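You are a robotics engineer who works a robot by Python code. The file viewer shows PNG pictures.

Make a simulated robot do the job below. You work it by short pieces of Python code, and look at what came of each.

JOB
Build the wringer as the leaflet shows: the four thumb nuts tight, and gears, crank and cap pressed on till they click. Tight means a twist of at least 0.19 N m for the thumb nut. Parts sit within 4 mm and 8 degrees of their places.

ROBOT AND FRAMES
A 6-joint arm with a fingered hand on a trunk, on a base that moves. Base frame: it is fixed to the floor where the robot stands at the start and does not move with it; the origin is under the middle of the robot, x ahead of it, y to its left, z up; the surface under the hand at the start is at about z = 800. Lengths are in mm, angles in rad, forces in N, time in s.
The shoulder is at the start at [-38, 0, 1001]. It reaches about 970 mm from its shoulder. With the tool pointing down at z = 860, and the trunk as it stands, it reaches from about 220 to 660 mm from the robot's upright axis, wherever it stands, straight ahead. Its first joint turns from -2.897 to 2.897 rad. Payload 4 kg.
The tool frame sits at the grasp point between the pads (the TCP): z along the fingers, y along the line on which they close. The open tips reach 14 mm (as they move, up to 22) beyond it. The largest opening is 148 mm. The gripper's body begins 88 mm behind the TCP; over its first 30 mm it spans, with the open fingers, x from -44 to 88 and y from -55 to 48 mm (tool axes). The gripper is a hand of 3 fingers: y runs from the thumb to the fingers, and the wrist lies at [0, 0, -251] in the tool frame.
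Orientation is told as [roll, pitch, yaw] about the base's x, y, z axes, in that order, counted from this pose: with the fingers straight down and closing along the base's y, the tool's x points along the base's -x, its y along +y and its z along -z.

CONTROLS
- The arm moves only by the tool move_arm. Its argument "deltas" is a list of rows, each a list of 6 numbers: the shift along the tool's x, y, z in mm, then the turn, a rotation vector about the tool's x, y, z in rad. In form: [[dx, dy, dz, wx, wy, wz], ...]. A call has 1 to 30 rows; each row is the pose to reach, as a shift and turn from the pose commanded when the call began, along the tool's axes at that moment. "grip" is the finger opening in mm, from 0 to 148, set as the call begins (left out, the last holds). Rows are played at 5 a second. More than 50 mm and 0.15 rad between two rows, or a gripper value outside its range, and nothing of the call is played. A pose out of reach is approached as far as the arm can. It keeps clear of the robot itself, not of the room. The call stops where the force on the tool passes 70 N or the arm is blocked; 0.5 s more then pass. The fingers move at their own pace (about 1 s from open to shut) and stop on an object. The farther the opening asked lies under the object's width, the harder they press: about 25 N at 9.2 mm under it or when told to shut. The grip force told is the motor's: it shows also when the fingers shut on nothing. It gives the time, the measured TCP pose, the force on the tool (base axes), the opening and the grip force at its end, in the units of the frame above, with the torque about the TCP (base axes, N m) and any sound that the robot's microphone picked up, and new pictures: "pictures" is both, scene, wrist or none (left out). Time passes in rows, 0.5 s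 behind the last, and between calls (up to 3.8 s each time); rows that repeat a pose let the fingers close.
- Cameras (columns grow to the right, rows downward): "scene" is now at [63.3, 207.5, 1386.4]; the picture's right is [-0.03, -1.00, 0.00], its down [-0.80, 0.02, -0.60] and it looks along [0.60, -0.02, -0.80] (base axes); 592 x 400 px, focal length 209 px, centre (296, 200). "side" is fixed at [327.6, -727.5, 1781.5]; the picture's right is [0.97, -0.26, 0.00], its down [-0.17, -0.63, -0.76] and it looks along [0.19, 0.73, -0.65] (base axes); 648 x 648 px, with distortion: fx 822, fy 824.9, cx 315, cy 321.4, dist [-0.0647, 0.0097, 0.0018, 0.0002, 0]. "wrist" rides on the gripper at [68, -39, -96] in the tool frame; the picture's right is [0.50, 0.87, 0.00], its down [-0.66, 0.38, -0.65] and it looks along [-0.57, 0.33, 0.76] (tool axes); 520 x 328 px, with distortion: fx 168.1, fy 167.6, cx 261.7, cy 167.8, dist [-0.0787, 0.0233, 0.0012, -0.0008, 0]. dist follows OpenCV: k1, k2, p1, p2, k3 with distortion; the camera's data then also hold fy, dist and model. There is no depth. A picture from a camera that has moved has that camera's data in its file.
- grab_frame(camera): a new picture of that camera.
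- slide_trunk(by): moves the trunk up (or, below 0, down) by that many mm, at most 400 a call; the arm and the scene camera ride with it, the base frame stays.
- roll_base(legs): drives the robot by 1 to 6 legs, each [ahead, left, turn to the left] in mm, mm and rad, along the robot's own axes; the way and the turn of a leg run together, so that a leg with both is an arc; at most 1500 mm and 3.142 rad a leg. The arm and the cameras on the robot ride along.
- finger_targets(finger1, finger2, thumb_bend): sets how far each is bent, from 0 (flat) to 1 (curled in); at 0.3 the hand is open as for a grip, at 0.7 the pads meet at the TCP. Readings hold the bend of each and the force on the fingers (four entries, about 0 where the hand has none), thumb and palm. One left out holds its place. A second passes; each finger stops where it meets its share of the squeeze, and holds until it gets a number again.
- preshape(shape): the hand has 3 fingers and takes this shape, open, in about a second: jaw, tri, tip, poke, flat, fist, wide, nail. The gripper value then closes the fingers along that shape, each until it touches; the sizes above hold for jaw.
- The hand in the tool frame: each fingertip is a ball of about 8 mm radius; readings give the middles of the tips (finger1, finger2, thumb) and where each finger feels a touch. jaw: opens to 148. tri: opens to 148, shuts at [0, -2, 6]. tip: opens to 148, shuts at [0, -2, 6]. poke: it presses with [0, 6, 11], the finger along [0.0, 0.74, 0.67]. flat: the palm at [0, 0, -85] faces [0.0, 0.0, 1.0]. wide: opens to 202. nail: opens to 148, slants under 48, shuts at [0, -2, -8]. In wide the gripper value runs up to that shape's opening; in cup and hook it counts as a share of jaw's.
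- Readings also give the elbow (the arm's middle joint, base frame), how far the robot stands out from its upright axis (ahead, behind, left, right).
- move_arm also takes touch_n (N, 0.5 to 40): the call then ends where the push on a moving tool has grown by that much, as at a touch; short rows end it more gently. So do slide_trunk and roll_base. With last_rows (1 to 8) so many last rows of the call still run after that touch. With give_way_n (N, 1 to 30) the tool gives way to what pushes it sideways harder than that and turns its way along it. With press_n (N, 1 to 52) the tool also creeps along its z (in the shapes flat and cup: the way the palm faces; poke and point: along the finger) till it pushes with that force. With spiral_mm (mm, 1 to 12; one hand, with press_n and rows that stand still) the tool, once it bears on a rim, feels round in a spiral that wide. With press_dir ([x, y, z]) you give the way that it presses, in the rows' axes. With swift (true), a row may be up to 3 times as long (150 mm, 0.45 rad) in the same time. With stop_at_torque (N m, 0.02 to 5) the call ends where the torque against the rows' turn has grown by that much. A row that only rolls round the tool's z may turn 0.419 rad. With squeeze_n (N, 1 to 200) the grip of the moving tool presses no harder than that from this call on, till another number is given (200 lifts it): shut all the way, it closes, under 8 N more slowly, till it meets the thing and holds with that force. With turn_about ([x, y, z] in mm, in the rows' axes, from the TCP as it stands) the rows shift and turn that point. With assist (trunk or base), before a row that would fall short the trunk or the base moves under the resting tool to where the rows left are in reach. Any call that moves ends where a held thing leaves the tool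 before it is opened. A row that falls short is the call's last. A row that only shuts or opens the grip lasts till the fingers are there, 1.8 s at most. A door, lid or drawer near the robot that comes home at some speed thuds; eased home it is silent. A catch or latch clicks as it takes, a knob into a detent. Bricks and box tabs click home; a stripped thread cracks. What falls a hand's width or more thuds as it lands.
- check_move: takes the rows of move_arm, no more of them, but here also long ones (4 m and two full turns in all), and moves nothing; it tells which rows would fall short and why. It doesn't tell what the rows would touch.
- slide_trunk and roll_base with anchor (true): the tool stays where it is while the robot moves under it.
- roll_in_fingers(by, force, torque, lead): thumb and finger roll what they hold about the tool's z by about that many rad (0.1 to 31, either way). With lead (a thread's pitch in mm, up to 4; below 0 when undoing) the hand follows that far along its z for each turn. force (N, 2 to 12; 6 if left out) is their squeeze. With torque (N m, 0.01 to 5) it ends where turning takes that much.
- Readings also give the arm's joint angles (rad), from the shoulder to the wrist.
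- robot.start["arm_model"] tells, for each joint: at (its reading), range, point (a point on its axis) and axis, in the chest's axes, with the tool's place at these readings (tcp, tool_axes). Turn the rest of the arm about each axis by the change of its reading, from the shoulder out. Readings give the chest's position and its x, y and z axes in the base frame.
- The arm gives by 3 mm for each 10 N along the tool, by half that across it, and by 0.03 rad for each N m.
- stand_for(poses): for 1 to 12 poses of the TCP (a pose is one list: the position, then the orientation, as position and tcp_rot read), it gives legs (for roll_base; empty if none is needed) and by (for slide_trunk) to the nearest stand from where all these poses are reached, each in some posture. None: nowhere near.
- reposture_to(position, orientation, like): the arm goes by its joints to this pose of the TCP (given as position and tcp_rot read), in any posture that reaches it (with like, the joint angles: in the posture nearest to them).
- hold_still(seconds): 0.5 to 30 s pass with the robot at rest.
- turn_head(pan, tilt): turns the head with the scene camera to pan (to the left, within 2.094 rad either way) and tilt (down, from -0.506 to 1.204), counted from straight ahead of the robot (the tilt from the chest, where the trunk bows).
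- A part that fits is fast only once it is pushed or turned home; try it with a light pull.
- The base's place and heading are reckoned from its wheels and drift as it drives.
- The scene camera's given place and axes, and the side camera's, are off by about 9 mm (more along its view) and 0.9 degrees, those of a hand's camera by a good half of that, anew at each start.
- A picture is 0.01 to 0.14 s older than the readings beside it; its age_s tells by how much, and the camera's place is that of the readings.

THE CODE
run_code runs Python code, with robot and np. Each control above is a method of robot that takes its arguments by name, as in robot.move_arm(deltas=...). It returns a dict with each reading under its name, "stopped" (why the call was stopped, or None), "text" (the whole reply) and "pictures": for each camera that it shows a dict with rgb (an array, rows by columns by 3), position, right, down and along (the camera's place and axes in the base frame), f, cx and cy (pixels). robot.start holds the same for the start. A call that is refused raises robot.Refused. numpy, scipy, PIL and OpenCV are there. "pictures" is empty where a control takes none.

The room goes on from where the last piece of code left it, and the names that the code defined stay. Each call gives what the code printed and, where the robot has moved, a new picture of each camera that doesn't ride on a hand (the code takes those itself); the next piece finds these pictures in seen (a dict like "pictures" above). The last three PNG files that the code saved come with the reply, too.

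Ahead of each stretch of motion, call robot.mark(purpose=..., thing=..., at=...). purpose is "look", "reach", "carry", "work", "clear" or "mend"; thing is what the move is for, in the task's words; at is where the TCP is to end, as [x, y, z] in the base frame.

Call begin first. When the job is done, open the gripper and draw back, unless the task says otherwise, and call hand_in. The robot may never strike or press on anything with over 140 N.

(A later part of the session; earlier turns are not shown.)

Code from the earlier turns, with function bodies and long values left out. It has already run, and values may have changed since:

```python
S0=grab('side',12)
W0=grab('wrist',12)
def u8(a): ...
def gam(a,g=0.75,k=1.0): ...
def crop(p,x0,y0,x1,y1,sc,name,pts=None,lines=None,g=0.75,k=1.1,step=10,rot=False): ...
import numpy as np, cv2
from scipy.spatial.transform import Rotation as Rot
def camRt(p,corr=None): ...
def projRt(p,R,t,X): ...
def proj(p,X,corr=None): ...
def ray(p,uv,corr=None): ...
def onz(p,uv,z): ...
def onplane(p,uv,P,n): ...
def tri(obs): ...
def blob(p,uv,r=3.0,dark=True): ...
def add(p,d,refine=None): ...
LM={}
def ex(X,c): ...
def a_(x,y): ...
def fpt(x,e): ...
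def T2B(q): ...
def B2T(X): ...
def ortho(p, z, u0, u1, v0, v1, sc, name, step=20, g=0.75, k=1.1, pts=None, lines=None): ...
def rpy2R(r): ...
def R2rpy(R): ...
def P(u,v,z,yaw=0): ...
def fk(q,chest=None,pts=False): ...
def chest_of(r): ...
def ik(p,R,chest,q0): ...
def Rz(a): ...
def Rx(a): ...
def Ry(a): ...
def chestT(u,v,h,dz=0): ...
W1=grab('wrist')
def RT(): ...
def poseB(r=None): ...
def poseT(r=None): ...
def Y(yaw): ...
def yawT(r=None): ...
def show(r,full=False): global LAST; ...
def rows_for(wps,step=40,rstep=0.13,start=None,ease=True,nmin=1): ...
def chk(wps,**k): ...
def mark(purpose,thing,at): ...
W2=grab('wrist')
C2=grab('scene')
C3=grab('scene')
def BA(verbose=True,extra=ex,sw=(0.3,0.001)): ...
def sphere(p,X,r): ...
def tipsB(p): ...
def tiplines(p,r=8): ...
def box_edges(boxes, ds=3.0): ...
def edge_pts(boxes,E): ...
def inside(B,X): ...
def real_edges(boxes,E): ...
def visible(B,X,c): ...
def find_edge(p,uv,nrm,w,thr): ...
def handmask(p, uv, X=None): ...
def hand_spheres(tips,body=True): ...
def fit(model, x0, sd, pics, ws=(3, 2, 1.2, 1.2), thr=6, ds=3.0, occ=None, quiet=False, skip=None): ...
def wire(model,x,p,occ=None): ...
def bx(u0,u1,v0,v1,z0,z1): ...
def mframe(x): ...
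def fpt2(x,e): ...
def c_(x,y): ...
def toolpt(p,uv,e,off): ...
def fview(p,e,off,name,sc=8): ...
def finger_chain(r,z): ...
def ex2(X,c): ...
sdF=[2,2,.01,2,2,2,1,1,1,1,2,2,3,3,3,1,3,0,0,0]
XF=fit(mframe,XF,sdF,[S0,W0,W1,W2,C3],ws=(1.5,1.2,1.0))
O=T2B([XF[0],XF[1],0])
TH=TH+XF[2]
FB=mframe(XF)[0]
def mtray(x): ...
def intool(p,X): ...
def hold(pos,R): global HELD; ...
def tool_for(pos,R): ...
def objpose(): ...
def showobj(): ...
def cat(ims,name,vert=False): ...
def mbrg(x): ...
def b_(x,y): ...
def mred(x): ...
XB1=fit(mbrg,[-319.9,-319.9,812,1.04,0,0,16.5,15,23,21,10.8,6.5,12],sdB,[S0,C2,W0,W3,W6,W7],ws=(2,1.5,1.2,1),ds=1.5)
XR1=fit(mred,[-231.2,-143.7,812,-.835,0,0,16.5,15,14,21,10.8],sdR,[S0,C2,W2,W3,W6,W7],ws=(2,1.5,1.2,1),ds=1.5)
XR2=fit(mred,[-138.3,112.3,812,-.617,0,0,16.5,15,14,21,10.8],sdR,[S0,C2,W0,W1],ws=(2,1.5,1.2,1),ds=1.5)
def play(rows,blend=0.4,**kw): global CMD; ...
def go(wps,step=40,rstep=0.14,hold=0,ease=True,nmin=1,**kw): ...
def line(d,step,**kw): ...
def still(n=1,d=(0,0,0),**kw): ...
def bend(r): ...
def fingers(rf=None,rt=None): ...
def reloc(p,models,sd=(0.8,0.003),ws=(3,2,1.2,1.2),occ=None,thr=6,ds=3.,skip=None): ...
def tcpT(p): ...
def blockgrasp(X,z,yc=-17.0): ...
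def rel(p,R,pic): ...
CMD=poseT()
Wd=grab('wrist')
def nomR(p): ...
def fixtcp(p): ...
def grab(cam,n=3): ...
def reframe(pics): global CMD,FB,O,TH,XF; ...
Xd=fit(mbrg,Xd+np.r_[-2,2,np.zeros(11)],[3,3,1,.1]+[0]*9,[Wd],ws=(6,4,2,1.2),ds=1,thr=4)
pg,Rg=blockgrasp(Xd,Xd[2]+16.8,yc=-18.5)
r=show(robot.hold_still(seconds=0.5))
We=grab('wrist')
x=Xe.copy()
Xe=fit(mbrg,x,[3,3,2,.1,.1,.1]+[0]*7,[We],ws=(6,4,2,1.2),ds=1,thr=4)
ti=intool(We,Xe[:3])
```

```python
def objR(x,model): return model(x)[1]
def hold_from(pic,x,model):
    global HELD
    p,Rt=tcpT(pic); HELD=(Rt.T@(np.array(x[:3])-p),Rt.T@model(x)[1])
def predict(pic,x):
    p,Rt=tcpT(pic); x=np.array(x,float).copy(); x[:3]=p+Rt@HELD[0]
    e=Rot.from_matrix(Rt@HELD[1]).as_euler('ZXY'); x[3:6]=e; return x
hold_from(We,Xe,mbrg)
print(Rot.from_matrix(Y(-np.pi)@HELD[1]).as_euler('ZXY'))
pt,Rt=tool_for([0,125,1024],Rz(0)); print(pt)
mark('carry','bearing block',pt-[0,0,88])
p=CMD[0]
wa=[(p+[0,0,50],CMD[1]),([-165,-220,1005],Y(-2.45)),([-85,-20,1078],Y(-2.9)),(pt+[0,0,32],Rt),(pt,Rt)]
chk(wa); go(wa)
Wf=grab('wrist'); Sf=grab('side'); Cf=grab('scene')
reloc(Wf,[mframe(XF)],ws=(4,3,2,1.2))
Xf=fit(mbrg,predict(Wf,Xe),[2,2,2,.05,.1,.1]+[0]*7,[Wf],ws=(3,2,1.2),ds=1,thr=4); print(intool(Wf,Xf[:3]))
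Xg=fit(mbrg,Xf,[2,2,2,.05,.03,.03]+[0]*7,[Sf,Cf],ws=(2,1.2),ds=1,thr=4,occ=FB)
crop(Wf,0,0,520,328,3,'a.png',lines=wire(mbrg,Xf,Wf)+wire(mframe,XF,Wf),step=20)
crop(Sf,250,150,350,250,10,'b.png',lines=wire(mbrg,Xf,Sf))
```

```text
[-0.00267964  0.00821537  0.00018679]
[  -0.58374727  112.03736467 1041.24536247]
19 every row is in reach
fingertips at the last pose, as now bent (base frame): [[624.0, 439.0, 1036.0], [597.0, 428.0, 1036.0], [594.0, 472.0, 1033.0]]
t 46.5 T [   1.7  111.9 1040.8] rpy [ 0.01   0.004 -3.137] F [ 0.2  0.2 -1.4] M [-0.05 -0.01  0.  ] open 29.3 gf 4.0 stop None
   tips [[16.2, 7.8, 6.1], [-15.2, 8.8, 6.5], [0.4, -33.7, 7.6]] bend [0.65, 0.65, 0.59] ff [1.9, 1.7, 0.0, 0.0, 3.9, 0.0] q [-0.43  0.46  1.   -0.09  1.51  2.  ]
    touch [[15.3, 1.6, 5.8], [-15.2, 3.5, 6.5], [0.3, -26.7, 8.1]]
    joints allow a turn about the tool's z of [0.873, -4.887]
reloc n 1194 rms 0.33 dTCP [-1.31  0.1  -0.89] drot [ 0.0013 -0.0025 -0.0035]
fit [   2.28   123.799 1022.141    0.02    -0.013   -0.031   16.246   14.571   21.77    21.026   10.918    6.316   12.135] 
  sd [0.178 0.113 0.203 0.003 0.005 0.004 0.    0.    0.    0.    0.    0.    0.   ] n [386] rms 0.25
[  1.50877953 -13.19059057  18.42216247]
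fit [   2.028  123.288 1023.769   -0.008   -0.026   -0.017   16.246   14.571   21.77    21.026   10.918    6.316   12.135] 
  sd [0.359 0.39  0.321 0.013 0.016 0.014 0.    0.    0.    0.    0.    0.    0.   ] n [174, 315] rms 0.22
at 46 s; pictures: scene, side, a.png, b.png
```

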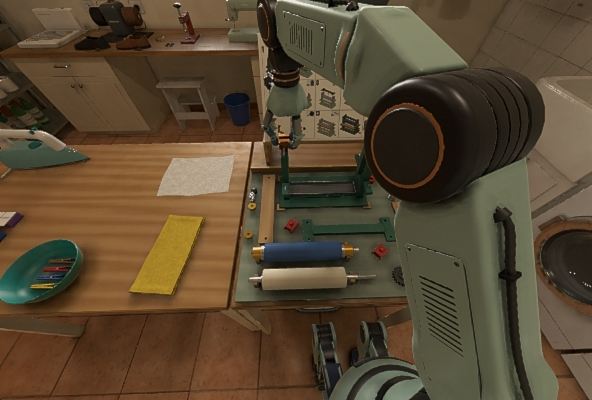

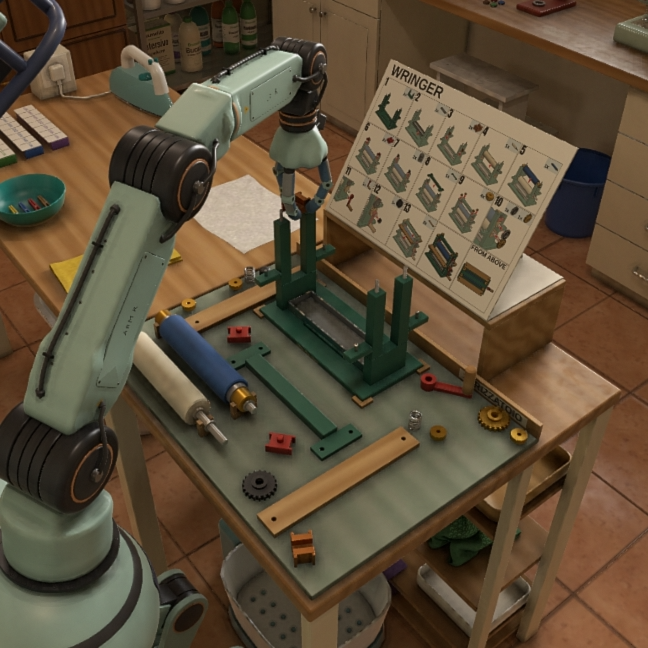

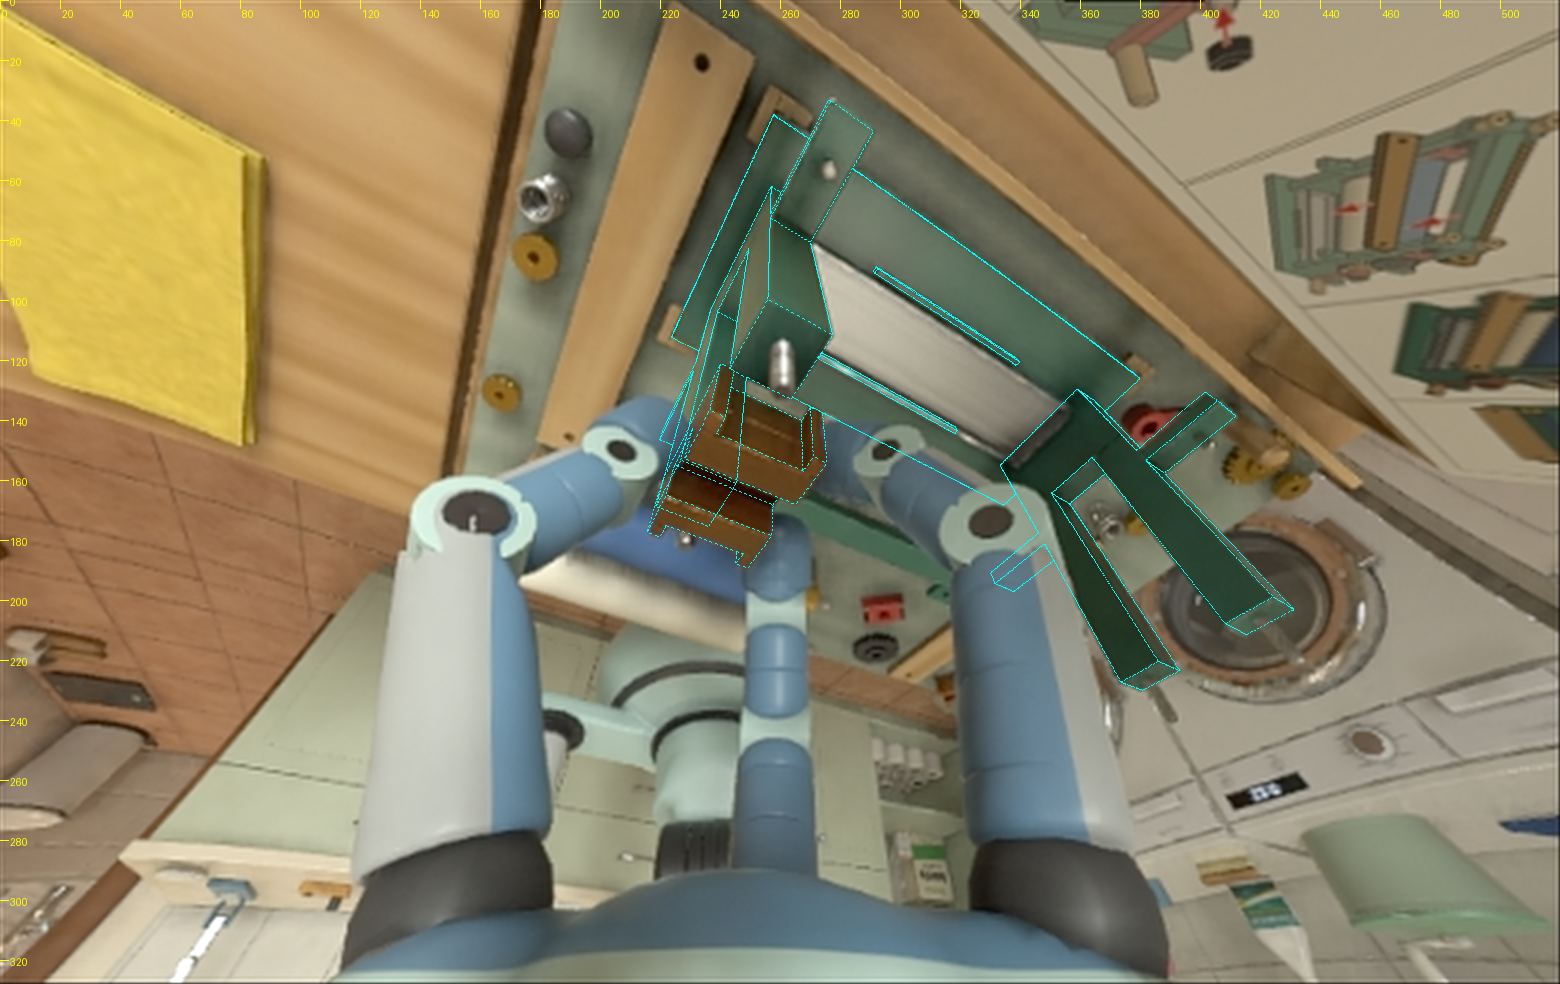

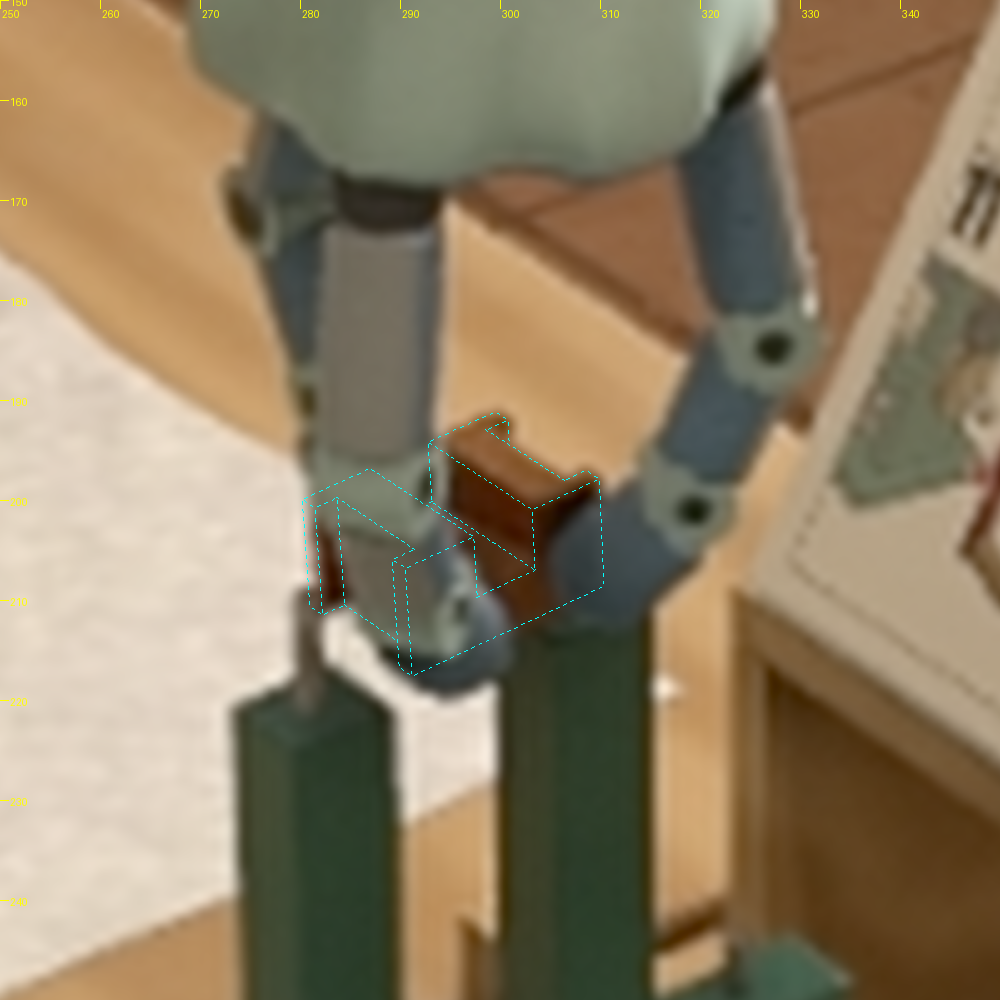

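```python
def measure_block(model,x,name=None,statics=None):
    global W_,X_
    W_=grab('wrist'); reloc(W_,statics or [mframe(XF)],ws=(4,3,2,1.2))
    X_=fit(model,predict(W_,x),[2,2,2,.05,.1,.1]+[0]*(len(x)-6),[W_],ws=(3,2,1.2),ds=1,thr=4,occ=FB,quiet=True); print('obj',X_[:6].round(3),'in tool',intool(W_,X_[:3]).round(2))
    hold_from(W_,X_,model)
    if name: crop(W_,150,70,370,230,7,name,lines=wire(model,X_,W_,FB)+wire(mframe,XF,W_))
    return X_
hold_from(Wf,Xf,mbrg)
go([rel(*tool_for([0,125,1015],Rz(0)),Wf)],step=4)
measure_block(mbrg,Xf,'a.png')
```

```text
t 47.3 T [  -1.5  111.7 1033.6] rpy [-0.001 -0.03   3.122] F [ 0.2  0.5 -1.8] M [-0.01  0.02  0.01] open 29.3 gf 4.0 stop None
   tips [[16.2, 7.8, 6.1], [-15.2, 8.8, 6.5], [0.4, -33.7, 7.6]] bend [0.65, 0.65, 0.59] ff [2.0, 1.8, 0.0, 0.1, 3.8, 0.0] q [-0.42  0.47  1.   -0.07  1.52  2.02]
    touch [[14.6, 1.8, 6.4], [-15.3, 3.7, 7.7], [-0.2, -26.6, 8.7]]
    joints allow a turn about the tool's z of [0.873, -4.887]
reloc n 1291 rms 0.34 dTCP [ 0.3   0.06 -0.58] drot [ 0.0013 -0.0039 -0.0022]
obj [  -0.112  124.647 1014.615   -0.004   -0.001   -0.002] in tool [  1.39 -13.14  18.65]
at 47 s; pictures: scene, side, a.png
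```

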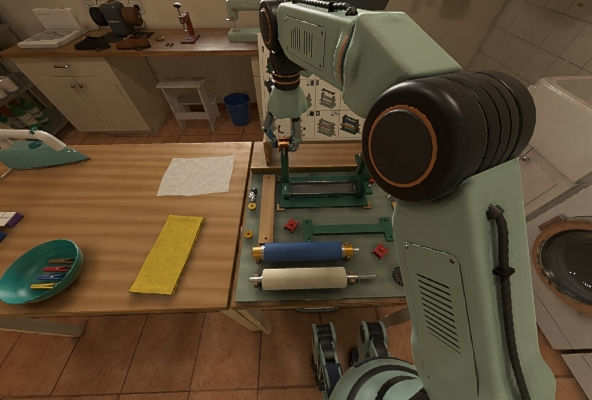

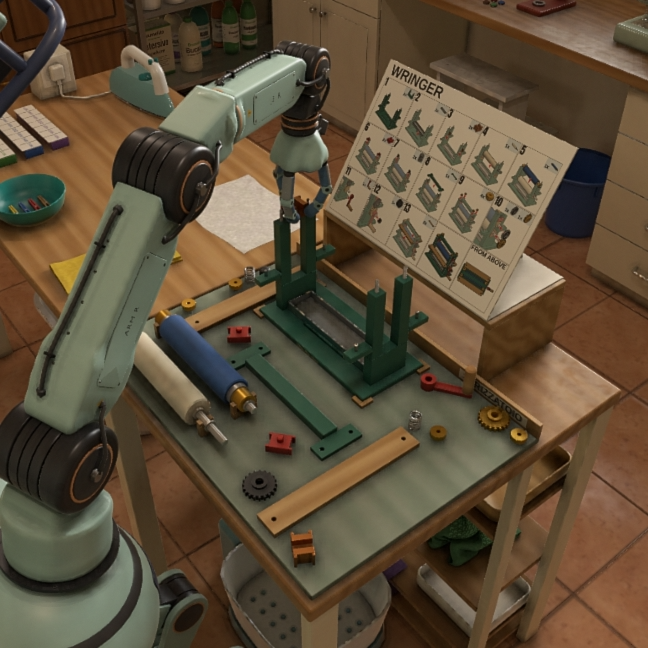

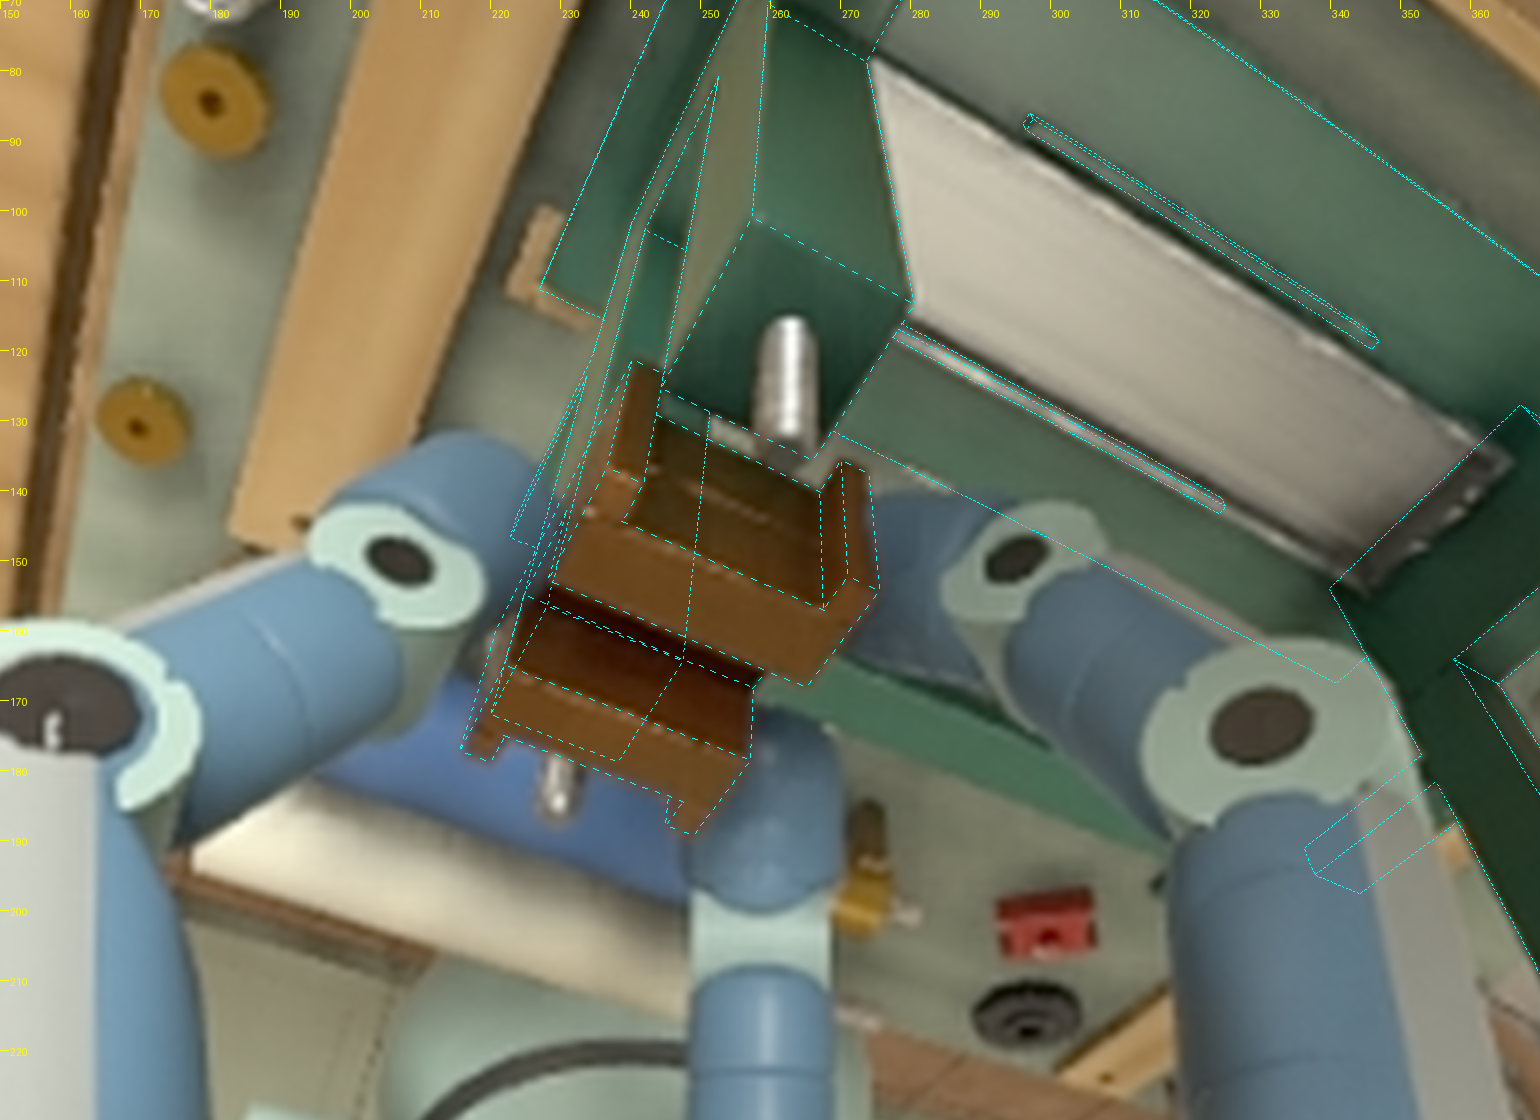

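```python
r=go([rel(*tool_for([0,125,1002],Rz(0)),W_)],step=1.6,ease=False,touch_n=2.5)
if not r['stopped']:
    r=line([0,0,-(CMD[0][2]-962)],5,touch_n=3)
measure_block(mbrg,X_,None)
S_=grab('side'); crop(S_,240,160,360,300,9,'a.png',lines=wire(mbrg,X_,S_,FB))
crop(W_,0,0,520,328,3,'b.png',lines=wire(mbrg,X_,W_,FB)+wire(mframe,XF,W_),step=20)
```

```text
t 49.1 T [  -0.6  112.9 1020.8] rpy [-0.003 -0.03   3.124] F [ 0.2  0.8 -1.7] M [-0.05  0.02  0.01] open 29.3 gf 4.0 stop None
   tips [[16.2, 7.8, 6.1], [-15.2, 8.8, 6.5], [0.4, -33.7, 7.6]] bend [0.65, 0.65, 0.59] ff [2.1, 1.8, 0.0, 0.0, 3.8, 0.0] q [-0.42  0.47  1.03 -0.07  1.48  2.02]
    touch [[15.1, 1.7, 7.3], [-14.4, 2.9, 7.2], [0.3, -27.8, 7.9]]
    joints allow a turn about the tool's z of [0.873, -4.887]
t 51.9 T [ -1.4 112.7 961.5] rpy [-0.003 -0.03   3.124] F [-0.1  0.6 -1.6] M [0.01 0.02 0.  ] open 29.3 gf 4.3 stop None
   tips [[16.2, 7.8, 6.1], [-15.2, 8.8, 6.5], [0.4, -33.7, 7.6]] bend [0.65, 0.65, 0.59] ff [1.9, 1.9, 0.1, 0.1, 3.8, 0.0] q [-0.41  0.49  1.18 -0.07  1.32  2.02]
    touch [[16.2, 2.1, 5.9], [-14.8, 3.1, 6.2], [0.6, -27.1, 7.7]]
    joints allow a turn about the tool's z of [0.873, -4.887]
reloc n 1169 rms 0.42 dTCP [-0.83 -0.9   1.36] drot [ 0.0045 -0.0045 -0.0013]
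obj [  0.209 124.198 944.421   0.001   0.     -0.003] in tool [  2.12 -13.2   17.98]
at 52 s; pictures: scene, side, a.png, b.png
```

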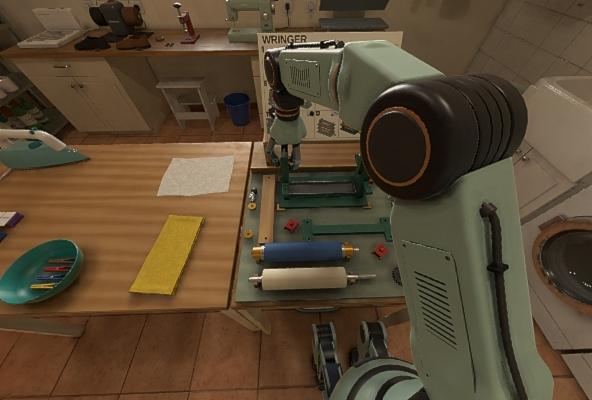

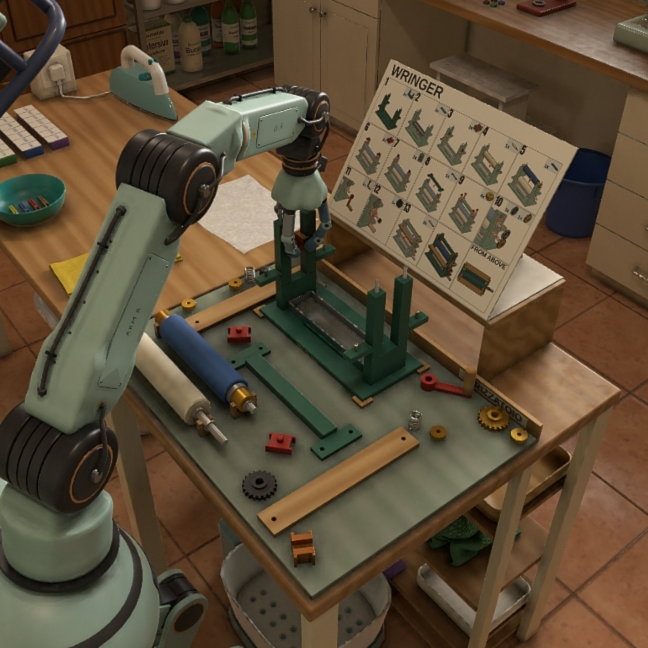

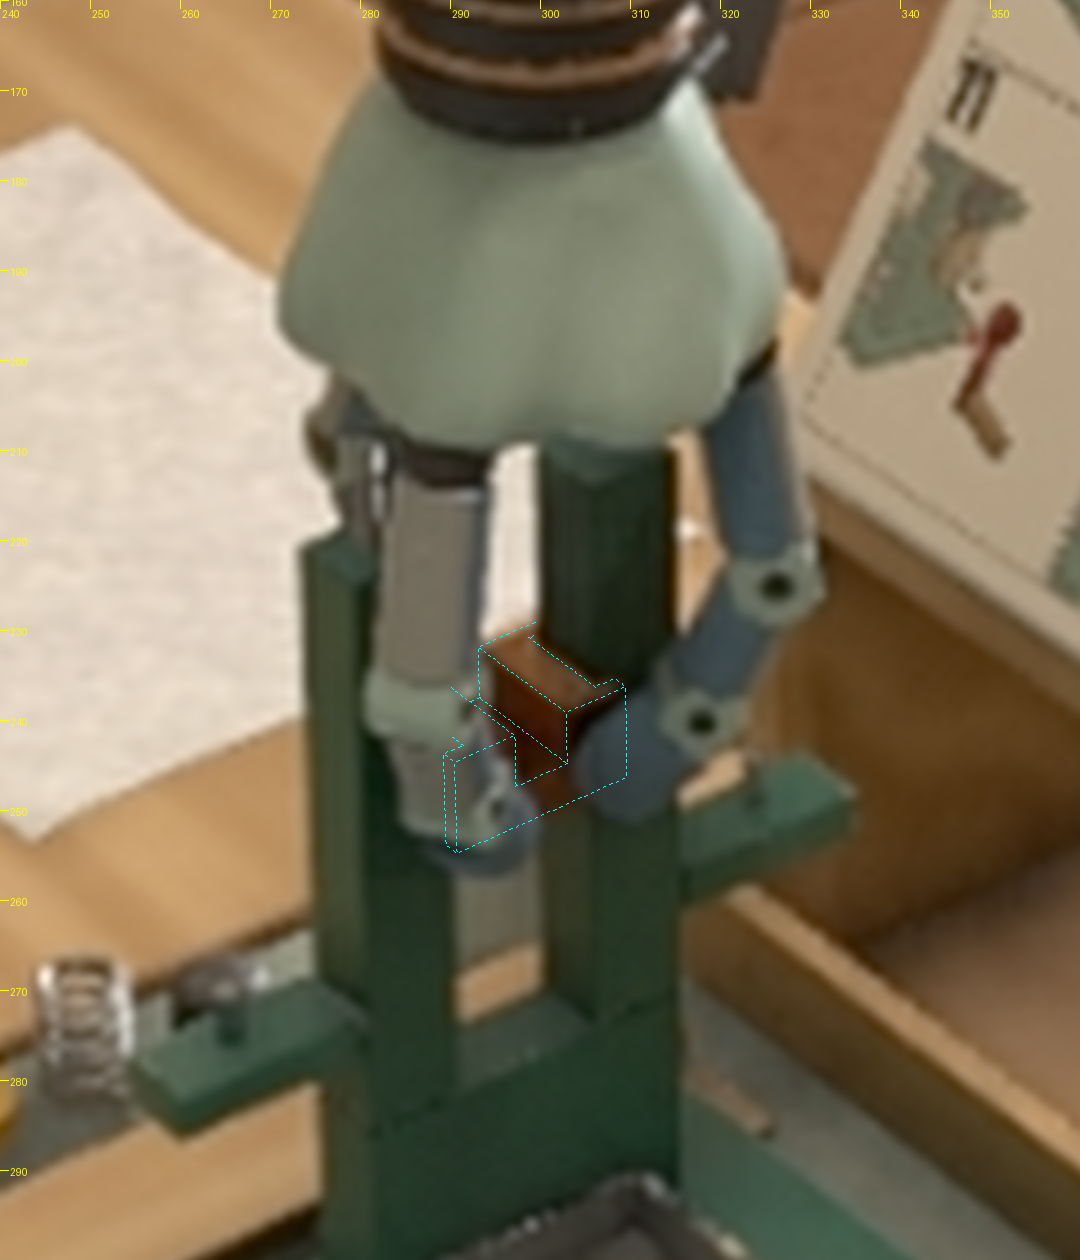

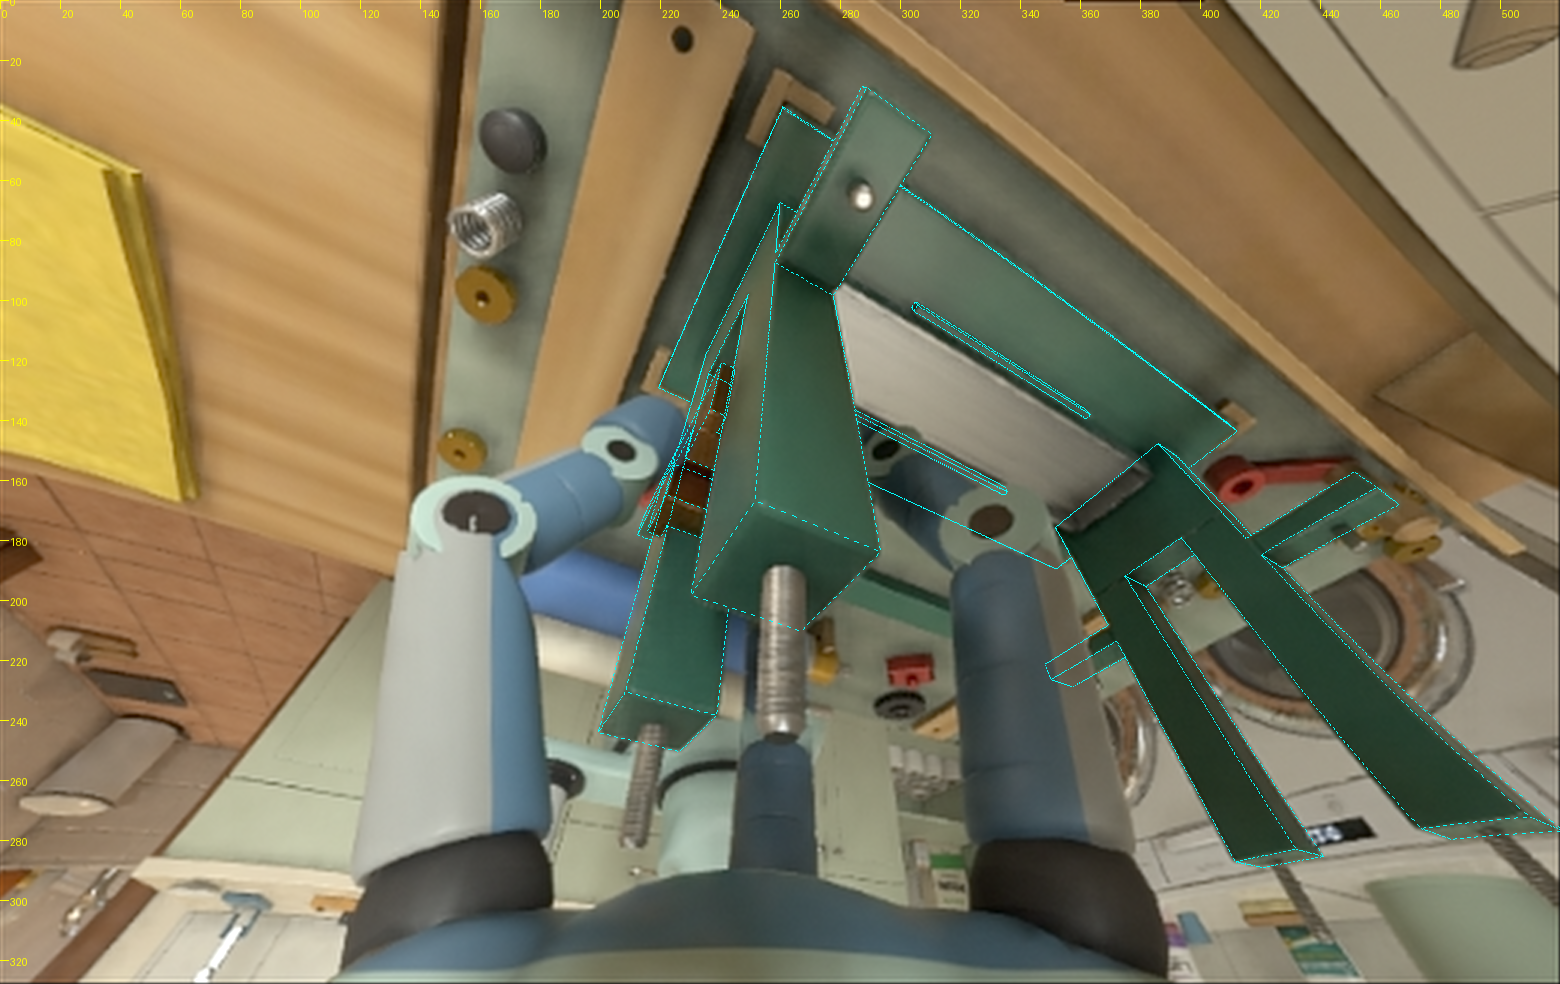

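```python
r=line([0,0,-10],2,touch_n=2.5)
mark('clear','bearing block',[0,112,1060])
r=still(2,grip=68); print(r['text'][-200:])
S_=grab('side'); C_=grab('scene')
x=X_.copy(); x[:6]=[0,125,881,0,0,0]
Xs=fit(mbrg,x,[2,2,2,.05,.05,.05]+[0]*7,[S_,C_],ws=(2,1.2),ds=1,thr=4,occ=FB)
crop(S_,240,180,360,320,9,'a.png',lines=wire(mbrg,Xs,S_,FB))
```

```text
t 53.3 T [ -2.3 112.8 951.3] rpy [-0.003 -0.03   3.124] F [ 0.7  0.7 -1.6] M [-0.03 -0.01  0.02] open 29.3 gf 4.3 stop None
   tips [[16.2, 7.8, 6.1], [-15.2, 8.8, 6.5], [0.4, -33.7, 7.6]] bend [0.65, 0.65, 0.59] ff [1.9, 1.9, 0.0, 0.0, 3.7, 0.1] q [-0.41  0.49  1.2  -0.07  1.3   2.02]
    touch [[16.5, 2.4, 6.5], [-15.1, 3.1, 7.1], [0.6, -26.9, 8.0]]
    joints allow a turn about the tool's z of [0.873, -4.887]
t 54.7 T [ -2.2 112.9 951.6] rpy [-0.003 -0.03   3.124] F [-0.6 -0.2 -0.2] M [-0.01 -0.03  0.02] open 68.4 gf 0.0 stop None
   tips [[36.7, 20.1, 6.7], [-35.7, 20.4, 5.3], [-0.3, -42.8, 6.1]] bend [0.51, 0.52, 0.51] ff [0.1, 0.1, 0.0, 0.0, 0.1, 0.0] q [-0.41  0.49  1.2  -0.07  1.3   2.02]
    mean force [-0.07, 0.13, -0.52]
    joints allow a turn about the tool's z of [0.873, -4.887]
1]
stands out: [618.0, 316.0, 337.0, 260.0]
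chest position: [153.1, 8.5, 1006.8]
chest axes: [[0.9015, 0.3859, -0.196], [-0.3935, 0.9193, 0.0], [0.1802, 0.0771, 0.9806]]
head pan, tilt: [-0.03, 0.929]
fit [  0.959 124.519 881.416   0.002  -0.036  -0.009  16.246  14.571  21.77   21.026  10.918   6.316  12.135] 
  sd [0.429 0.374 0.39  0.012 0.017 0.017 0.    0.    0.    0.    0.    0.    0.   ] n [275, 275] rms 0.14
at 55 s; pictures: scene, side, a.png
```

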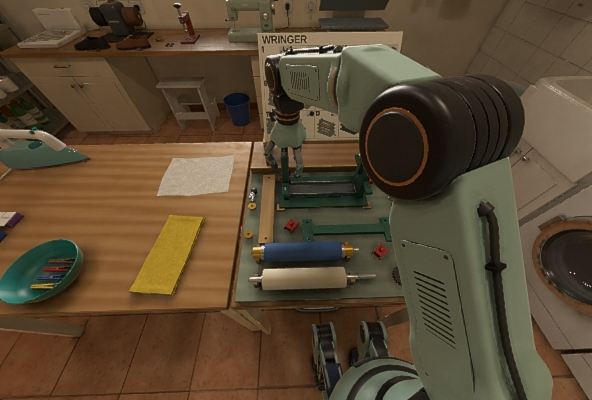

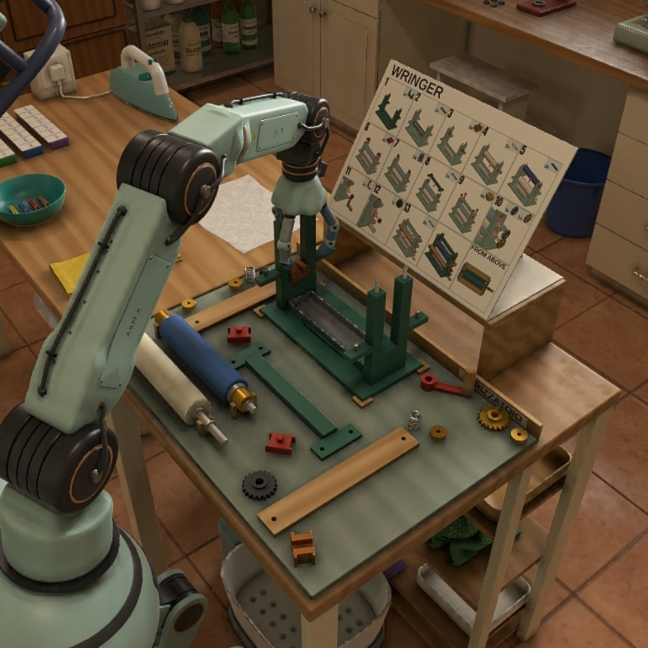

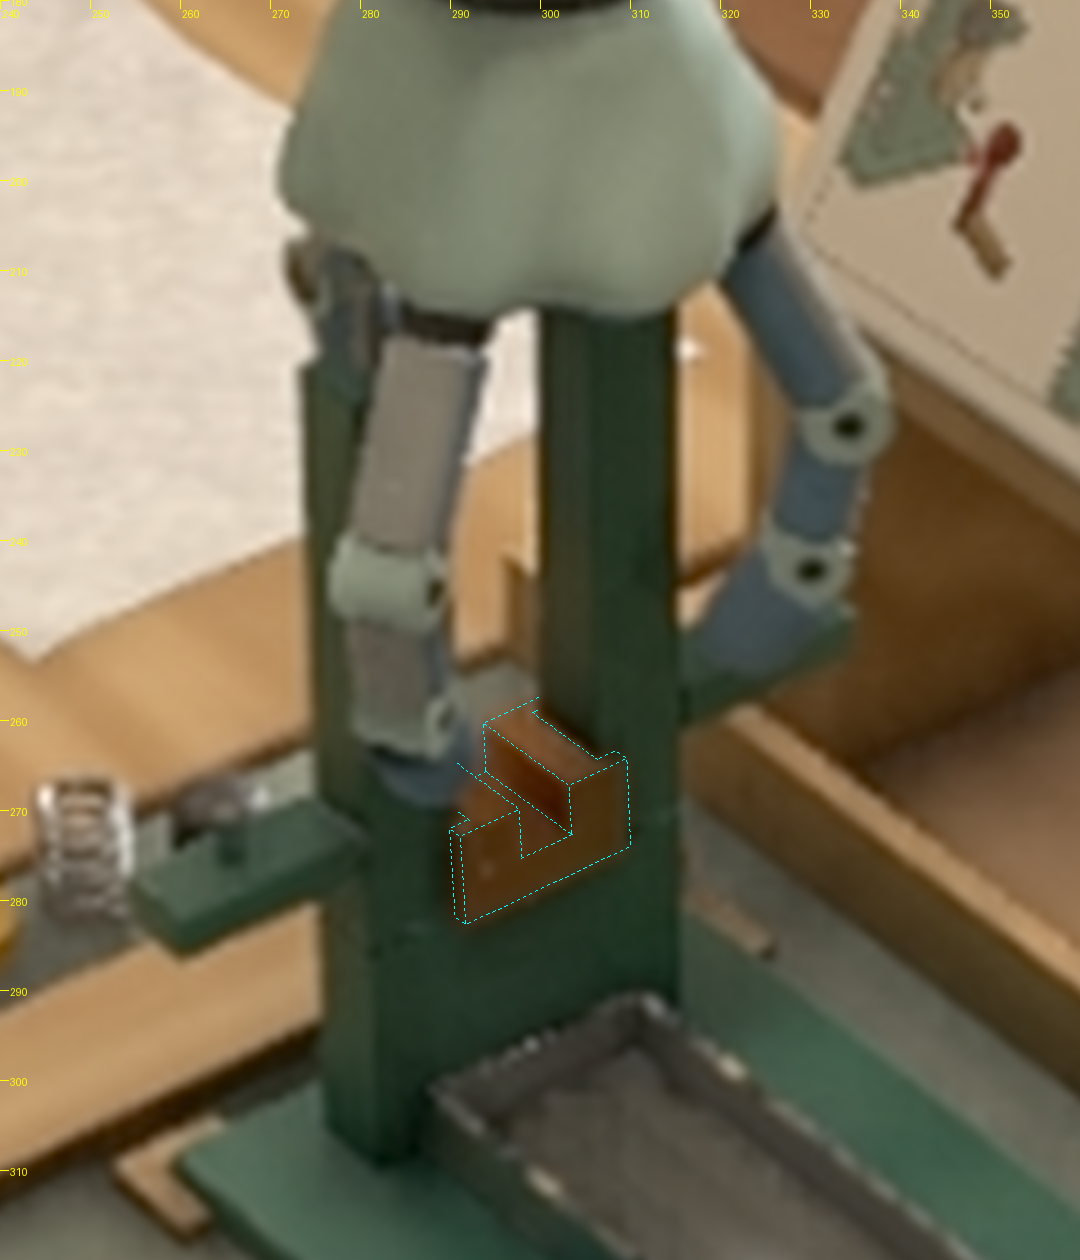

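```python
XB1=fit(mbrg,XB1,[3,3,0,.1]+[0]*9,[S_,S0,C2],ws=(3,2,1.2),ds=1)
BD=XB1[6:]
pg,Rg=blockgrasp(XB1,829,yc=-18.0); print(pg)
fingers(17,46)
p=CMD[0]
mark('reach','bearing block',pg)
wa=[(p+[0,0,60],CMD[1]),(p+[-2,-2,118],CMD[1]),([-110,0,1065],Y(-2.9)),([-260,-250,960],Y(-2.3)),(pg+[0,0,42],Rg)]
chk(wa); go(wa)
Wd=grab('wrist')
Xd=fit(mbrg,XB1,[3,3,1,.1]+[0]*9,[Wd],ws=(6,4,2,1.2),ds=1,thr=4); print(intool(Wd,Xd[:3]))
crop(Wd,130,80,380,250,6,'a.png',lines=wire(mbrg,Xd,Wd)+tiplines(Wd))
```

```text
fit [-320.105 -319.512  812.       1.044    0.       0.      16.375   14.442   21.882   21.204   11.019    6.479   11.471] 
  sd [0.056 0.059 0.    0.003 0.    0.    0.    0.    0.    0.    0.    0.    0.   ] n [456, 457, 457] rms 0.19
[-304.5440424 -328.5592421  829.       ]
t 56.0 T [ -2.3 112.9 951.6] rpy [-0.003 -0.03   3.124] F [-1.2 -1.2  0. ] M [ 0.03 -0.    0.02] open 53.5 gf 0.0 stop None
   tips [[28.5, 16.6, 7.7], [-28.7, 17.2, 8.1], [-0.1, -47.1, 6.0]] bend [0.56, 0.56, 0.49] ff [0.0, 0.1, 0.1, 0.0, 0.0, 0.1] q [-0.41  0.49  1.2  -0.07  1.3   2.02]
    mean force [-0.15, -0.14, 0.14]
20 every row is in reach
fingertips at the last pose, as now bent (base frame): [[517.0, -56.0, 864.0], [509.0, -113.0, 864.0], [450.0, -76.0, 866.0]]
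t 60.5 T [-303.2 -329.9  871.4] rpy [-0.002  0.005 -2.09 ] F [ 0.6 -0.   0. ] M [ 0.02 -0.02 -0.03] open 42.7 gf 0.0 stop None
   tips [[14.9, 9.1, 6.1], [-16.9, 8.5, 6.2], [-0.1, -47.1, 6.0]] bend [0.65, 0.65, 0.49] ff [0.1, 0.0, 0.0, 0.1, 0.1, 0.0] q [ 0.78 -0.02  2.33  0.22  0.7  -0.41]
    joints allow a turn about the tool's z of [3.316, -2.618]
fit [-320.466 -319.377  811.425    1.055    0.       0.      16.375   14.442   21.882   21.204   11.019    6.479   11.471] 
  sd [0.082 0.211 0.397 0.003 0.    0.    0.    0.    0.    0.    0.    0.    0.   ] n [433] rms 0.23
[ -0.53823877 -19.7290125   60.20213823]
at 60 s; pictures: scene, side, a.png
```

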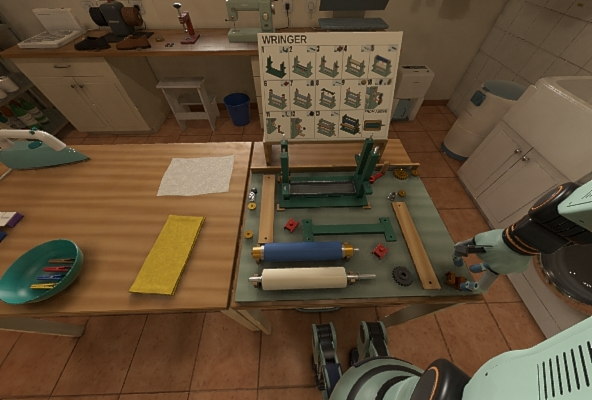

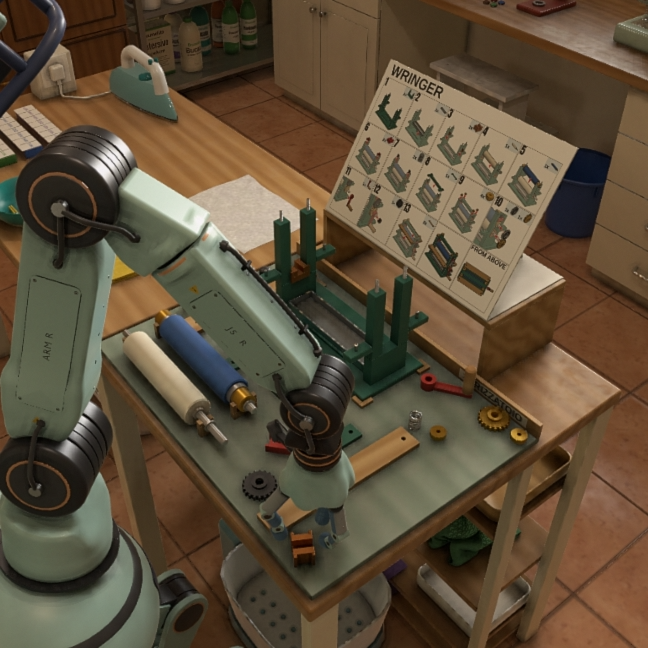

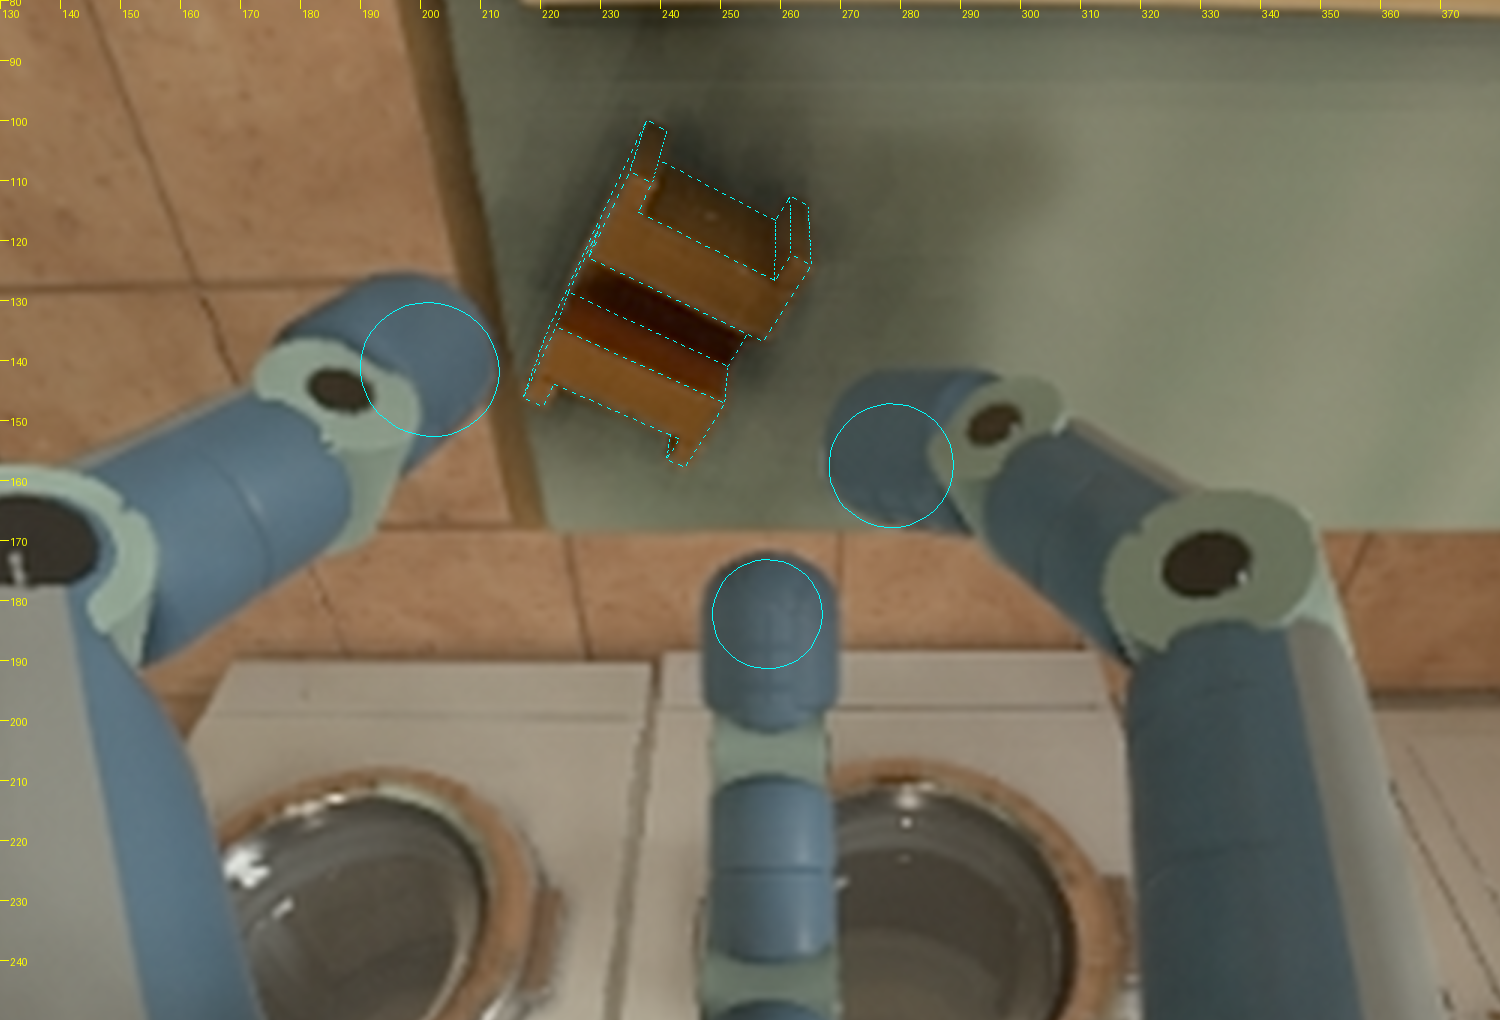

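```python
def pinch_block(model,Xd,Wd,dz=16.8,yc=-17.5,sq=11):
    global W_,X_
    pg,Rg=blockgrasp(Xd,Xd[2]+dz,yc=yc)
    r=go([rel(pg,Rg,Wd)],step=5,ease=False,touch_n=3,squeeze_n=sq)
    W_=grab('wrist'); z=[0]*(len(Xd)-6)
    X_=fit(model,Xd,[3,3,1,.1,0,0]+z,[W_],ws=(6,4,2,1.2),ds=1,thr=4,quiet=True); ti=intool(W_,X_[:3]); print(ti)
    if r['stopped'] or abs(ti[0])>2.5: return False
    r=fingers(None,20)
    for i in range(3):
        if r['grip_force']>3: break
        r=show(robot.hold_still(seconds=0.5))
    W_=grab('wrist')
    x=X_.copy(); x[:3]+=tcpT(W_)[1]@[0,-13-ti[1],0]
    X_=fit(model,x,[3,3,2,.1,.1,.1]+z,[W_],ws=(5,3,2,1.2),ds=1,thr=4); print(intool(W_,X_[:3]))
    hold_from(W_,X_,model); return True
ok=pinch_block(mbrg,Xd,Wd)
crop(W_,130,80,380,250,6,'a.png',lines=wire(mbrg,X_,W_))
```

```text
t 62.7 T [-306.  -328.5  828.5] rpy [ 0.    -0.001 -2.085] F [-0.1 -0.4  0.6] M [-0.04 -0.01  0.01] open 42.7 gf 0.0 stop None
   tips [[14.9, 9.1, 6.1], [-16.9, 8.5, 6.2], [-0.1, -47.1, 6.0]] bend [0.65, 0.65, 0.49] ff [0.0, 0.0, 0.1, 0.1, 0.1, 0.1] q [ 0.76  0.08  2.38  0.25  0.55 -0.44]
    joints allow a turn about the tool's z of [3.316, -2.443]
[  0.45337582 -17.6722626   18.21357049]
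t 63.9 T [-306.5 -328.3  828.8] rpy [ 0.    -0.001 -2.085] F [-2.   0.3  1.6] M [0.03 0.05 0.01] open 29.2 gf 4.6 stop None
   tips [[14.6, 10.0, 6.6], [-15.2, 9.3, 6.3], [-0.2, -31.4, 8.0]] bend [0.65, 0.64, 0.6] ff [1.7, 1.5, 0.0, 0.1, 5.2, 0.0] q [ 0.76  0.08  2.38  0.25  0.55 -0.44]
    mean force [-0.64, 0.13, 0.28]
    touch [[15.4, 3.6, 5.2], [-14.8, 3.9, 5.6], [0.5, -25.4, 7.8]]
fit [-316.524 -321.826  812.025    1.062   -0.009   -0.006   16.375   14.442   21.882   21.204   11.019    6.479   11.471] 
  sd [0.127 0.296 0.278 0.003 0.007 0.004 0.    0.    0.    0.    0.    0.    0.   ] n [356] rms 0.2
[  0.71660361 -12.12392993  17.89122874]
at 64 s; pictures: scene, side, a.png
```

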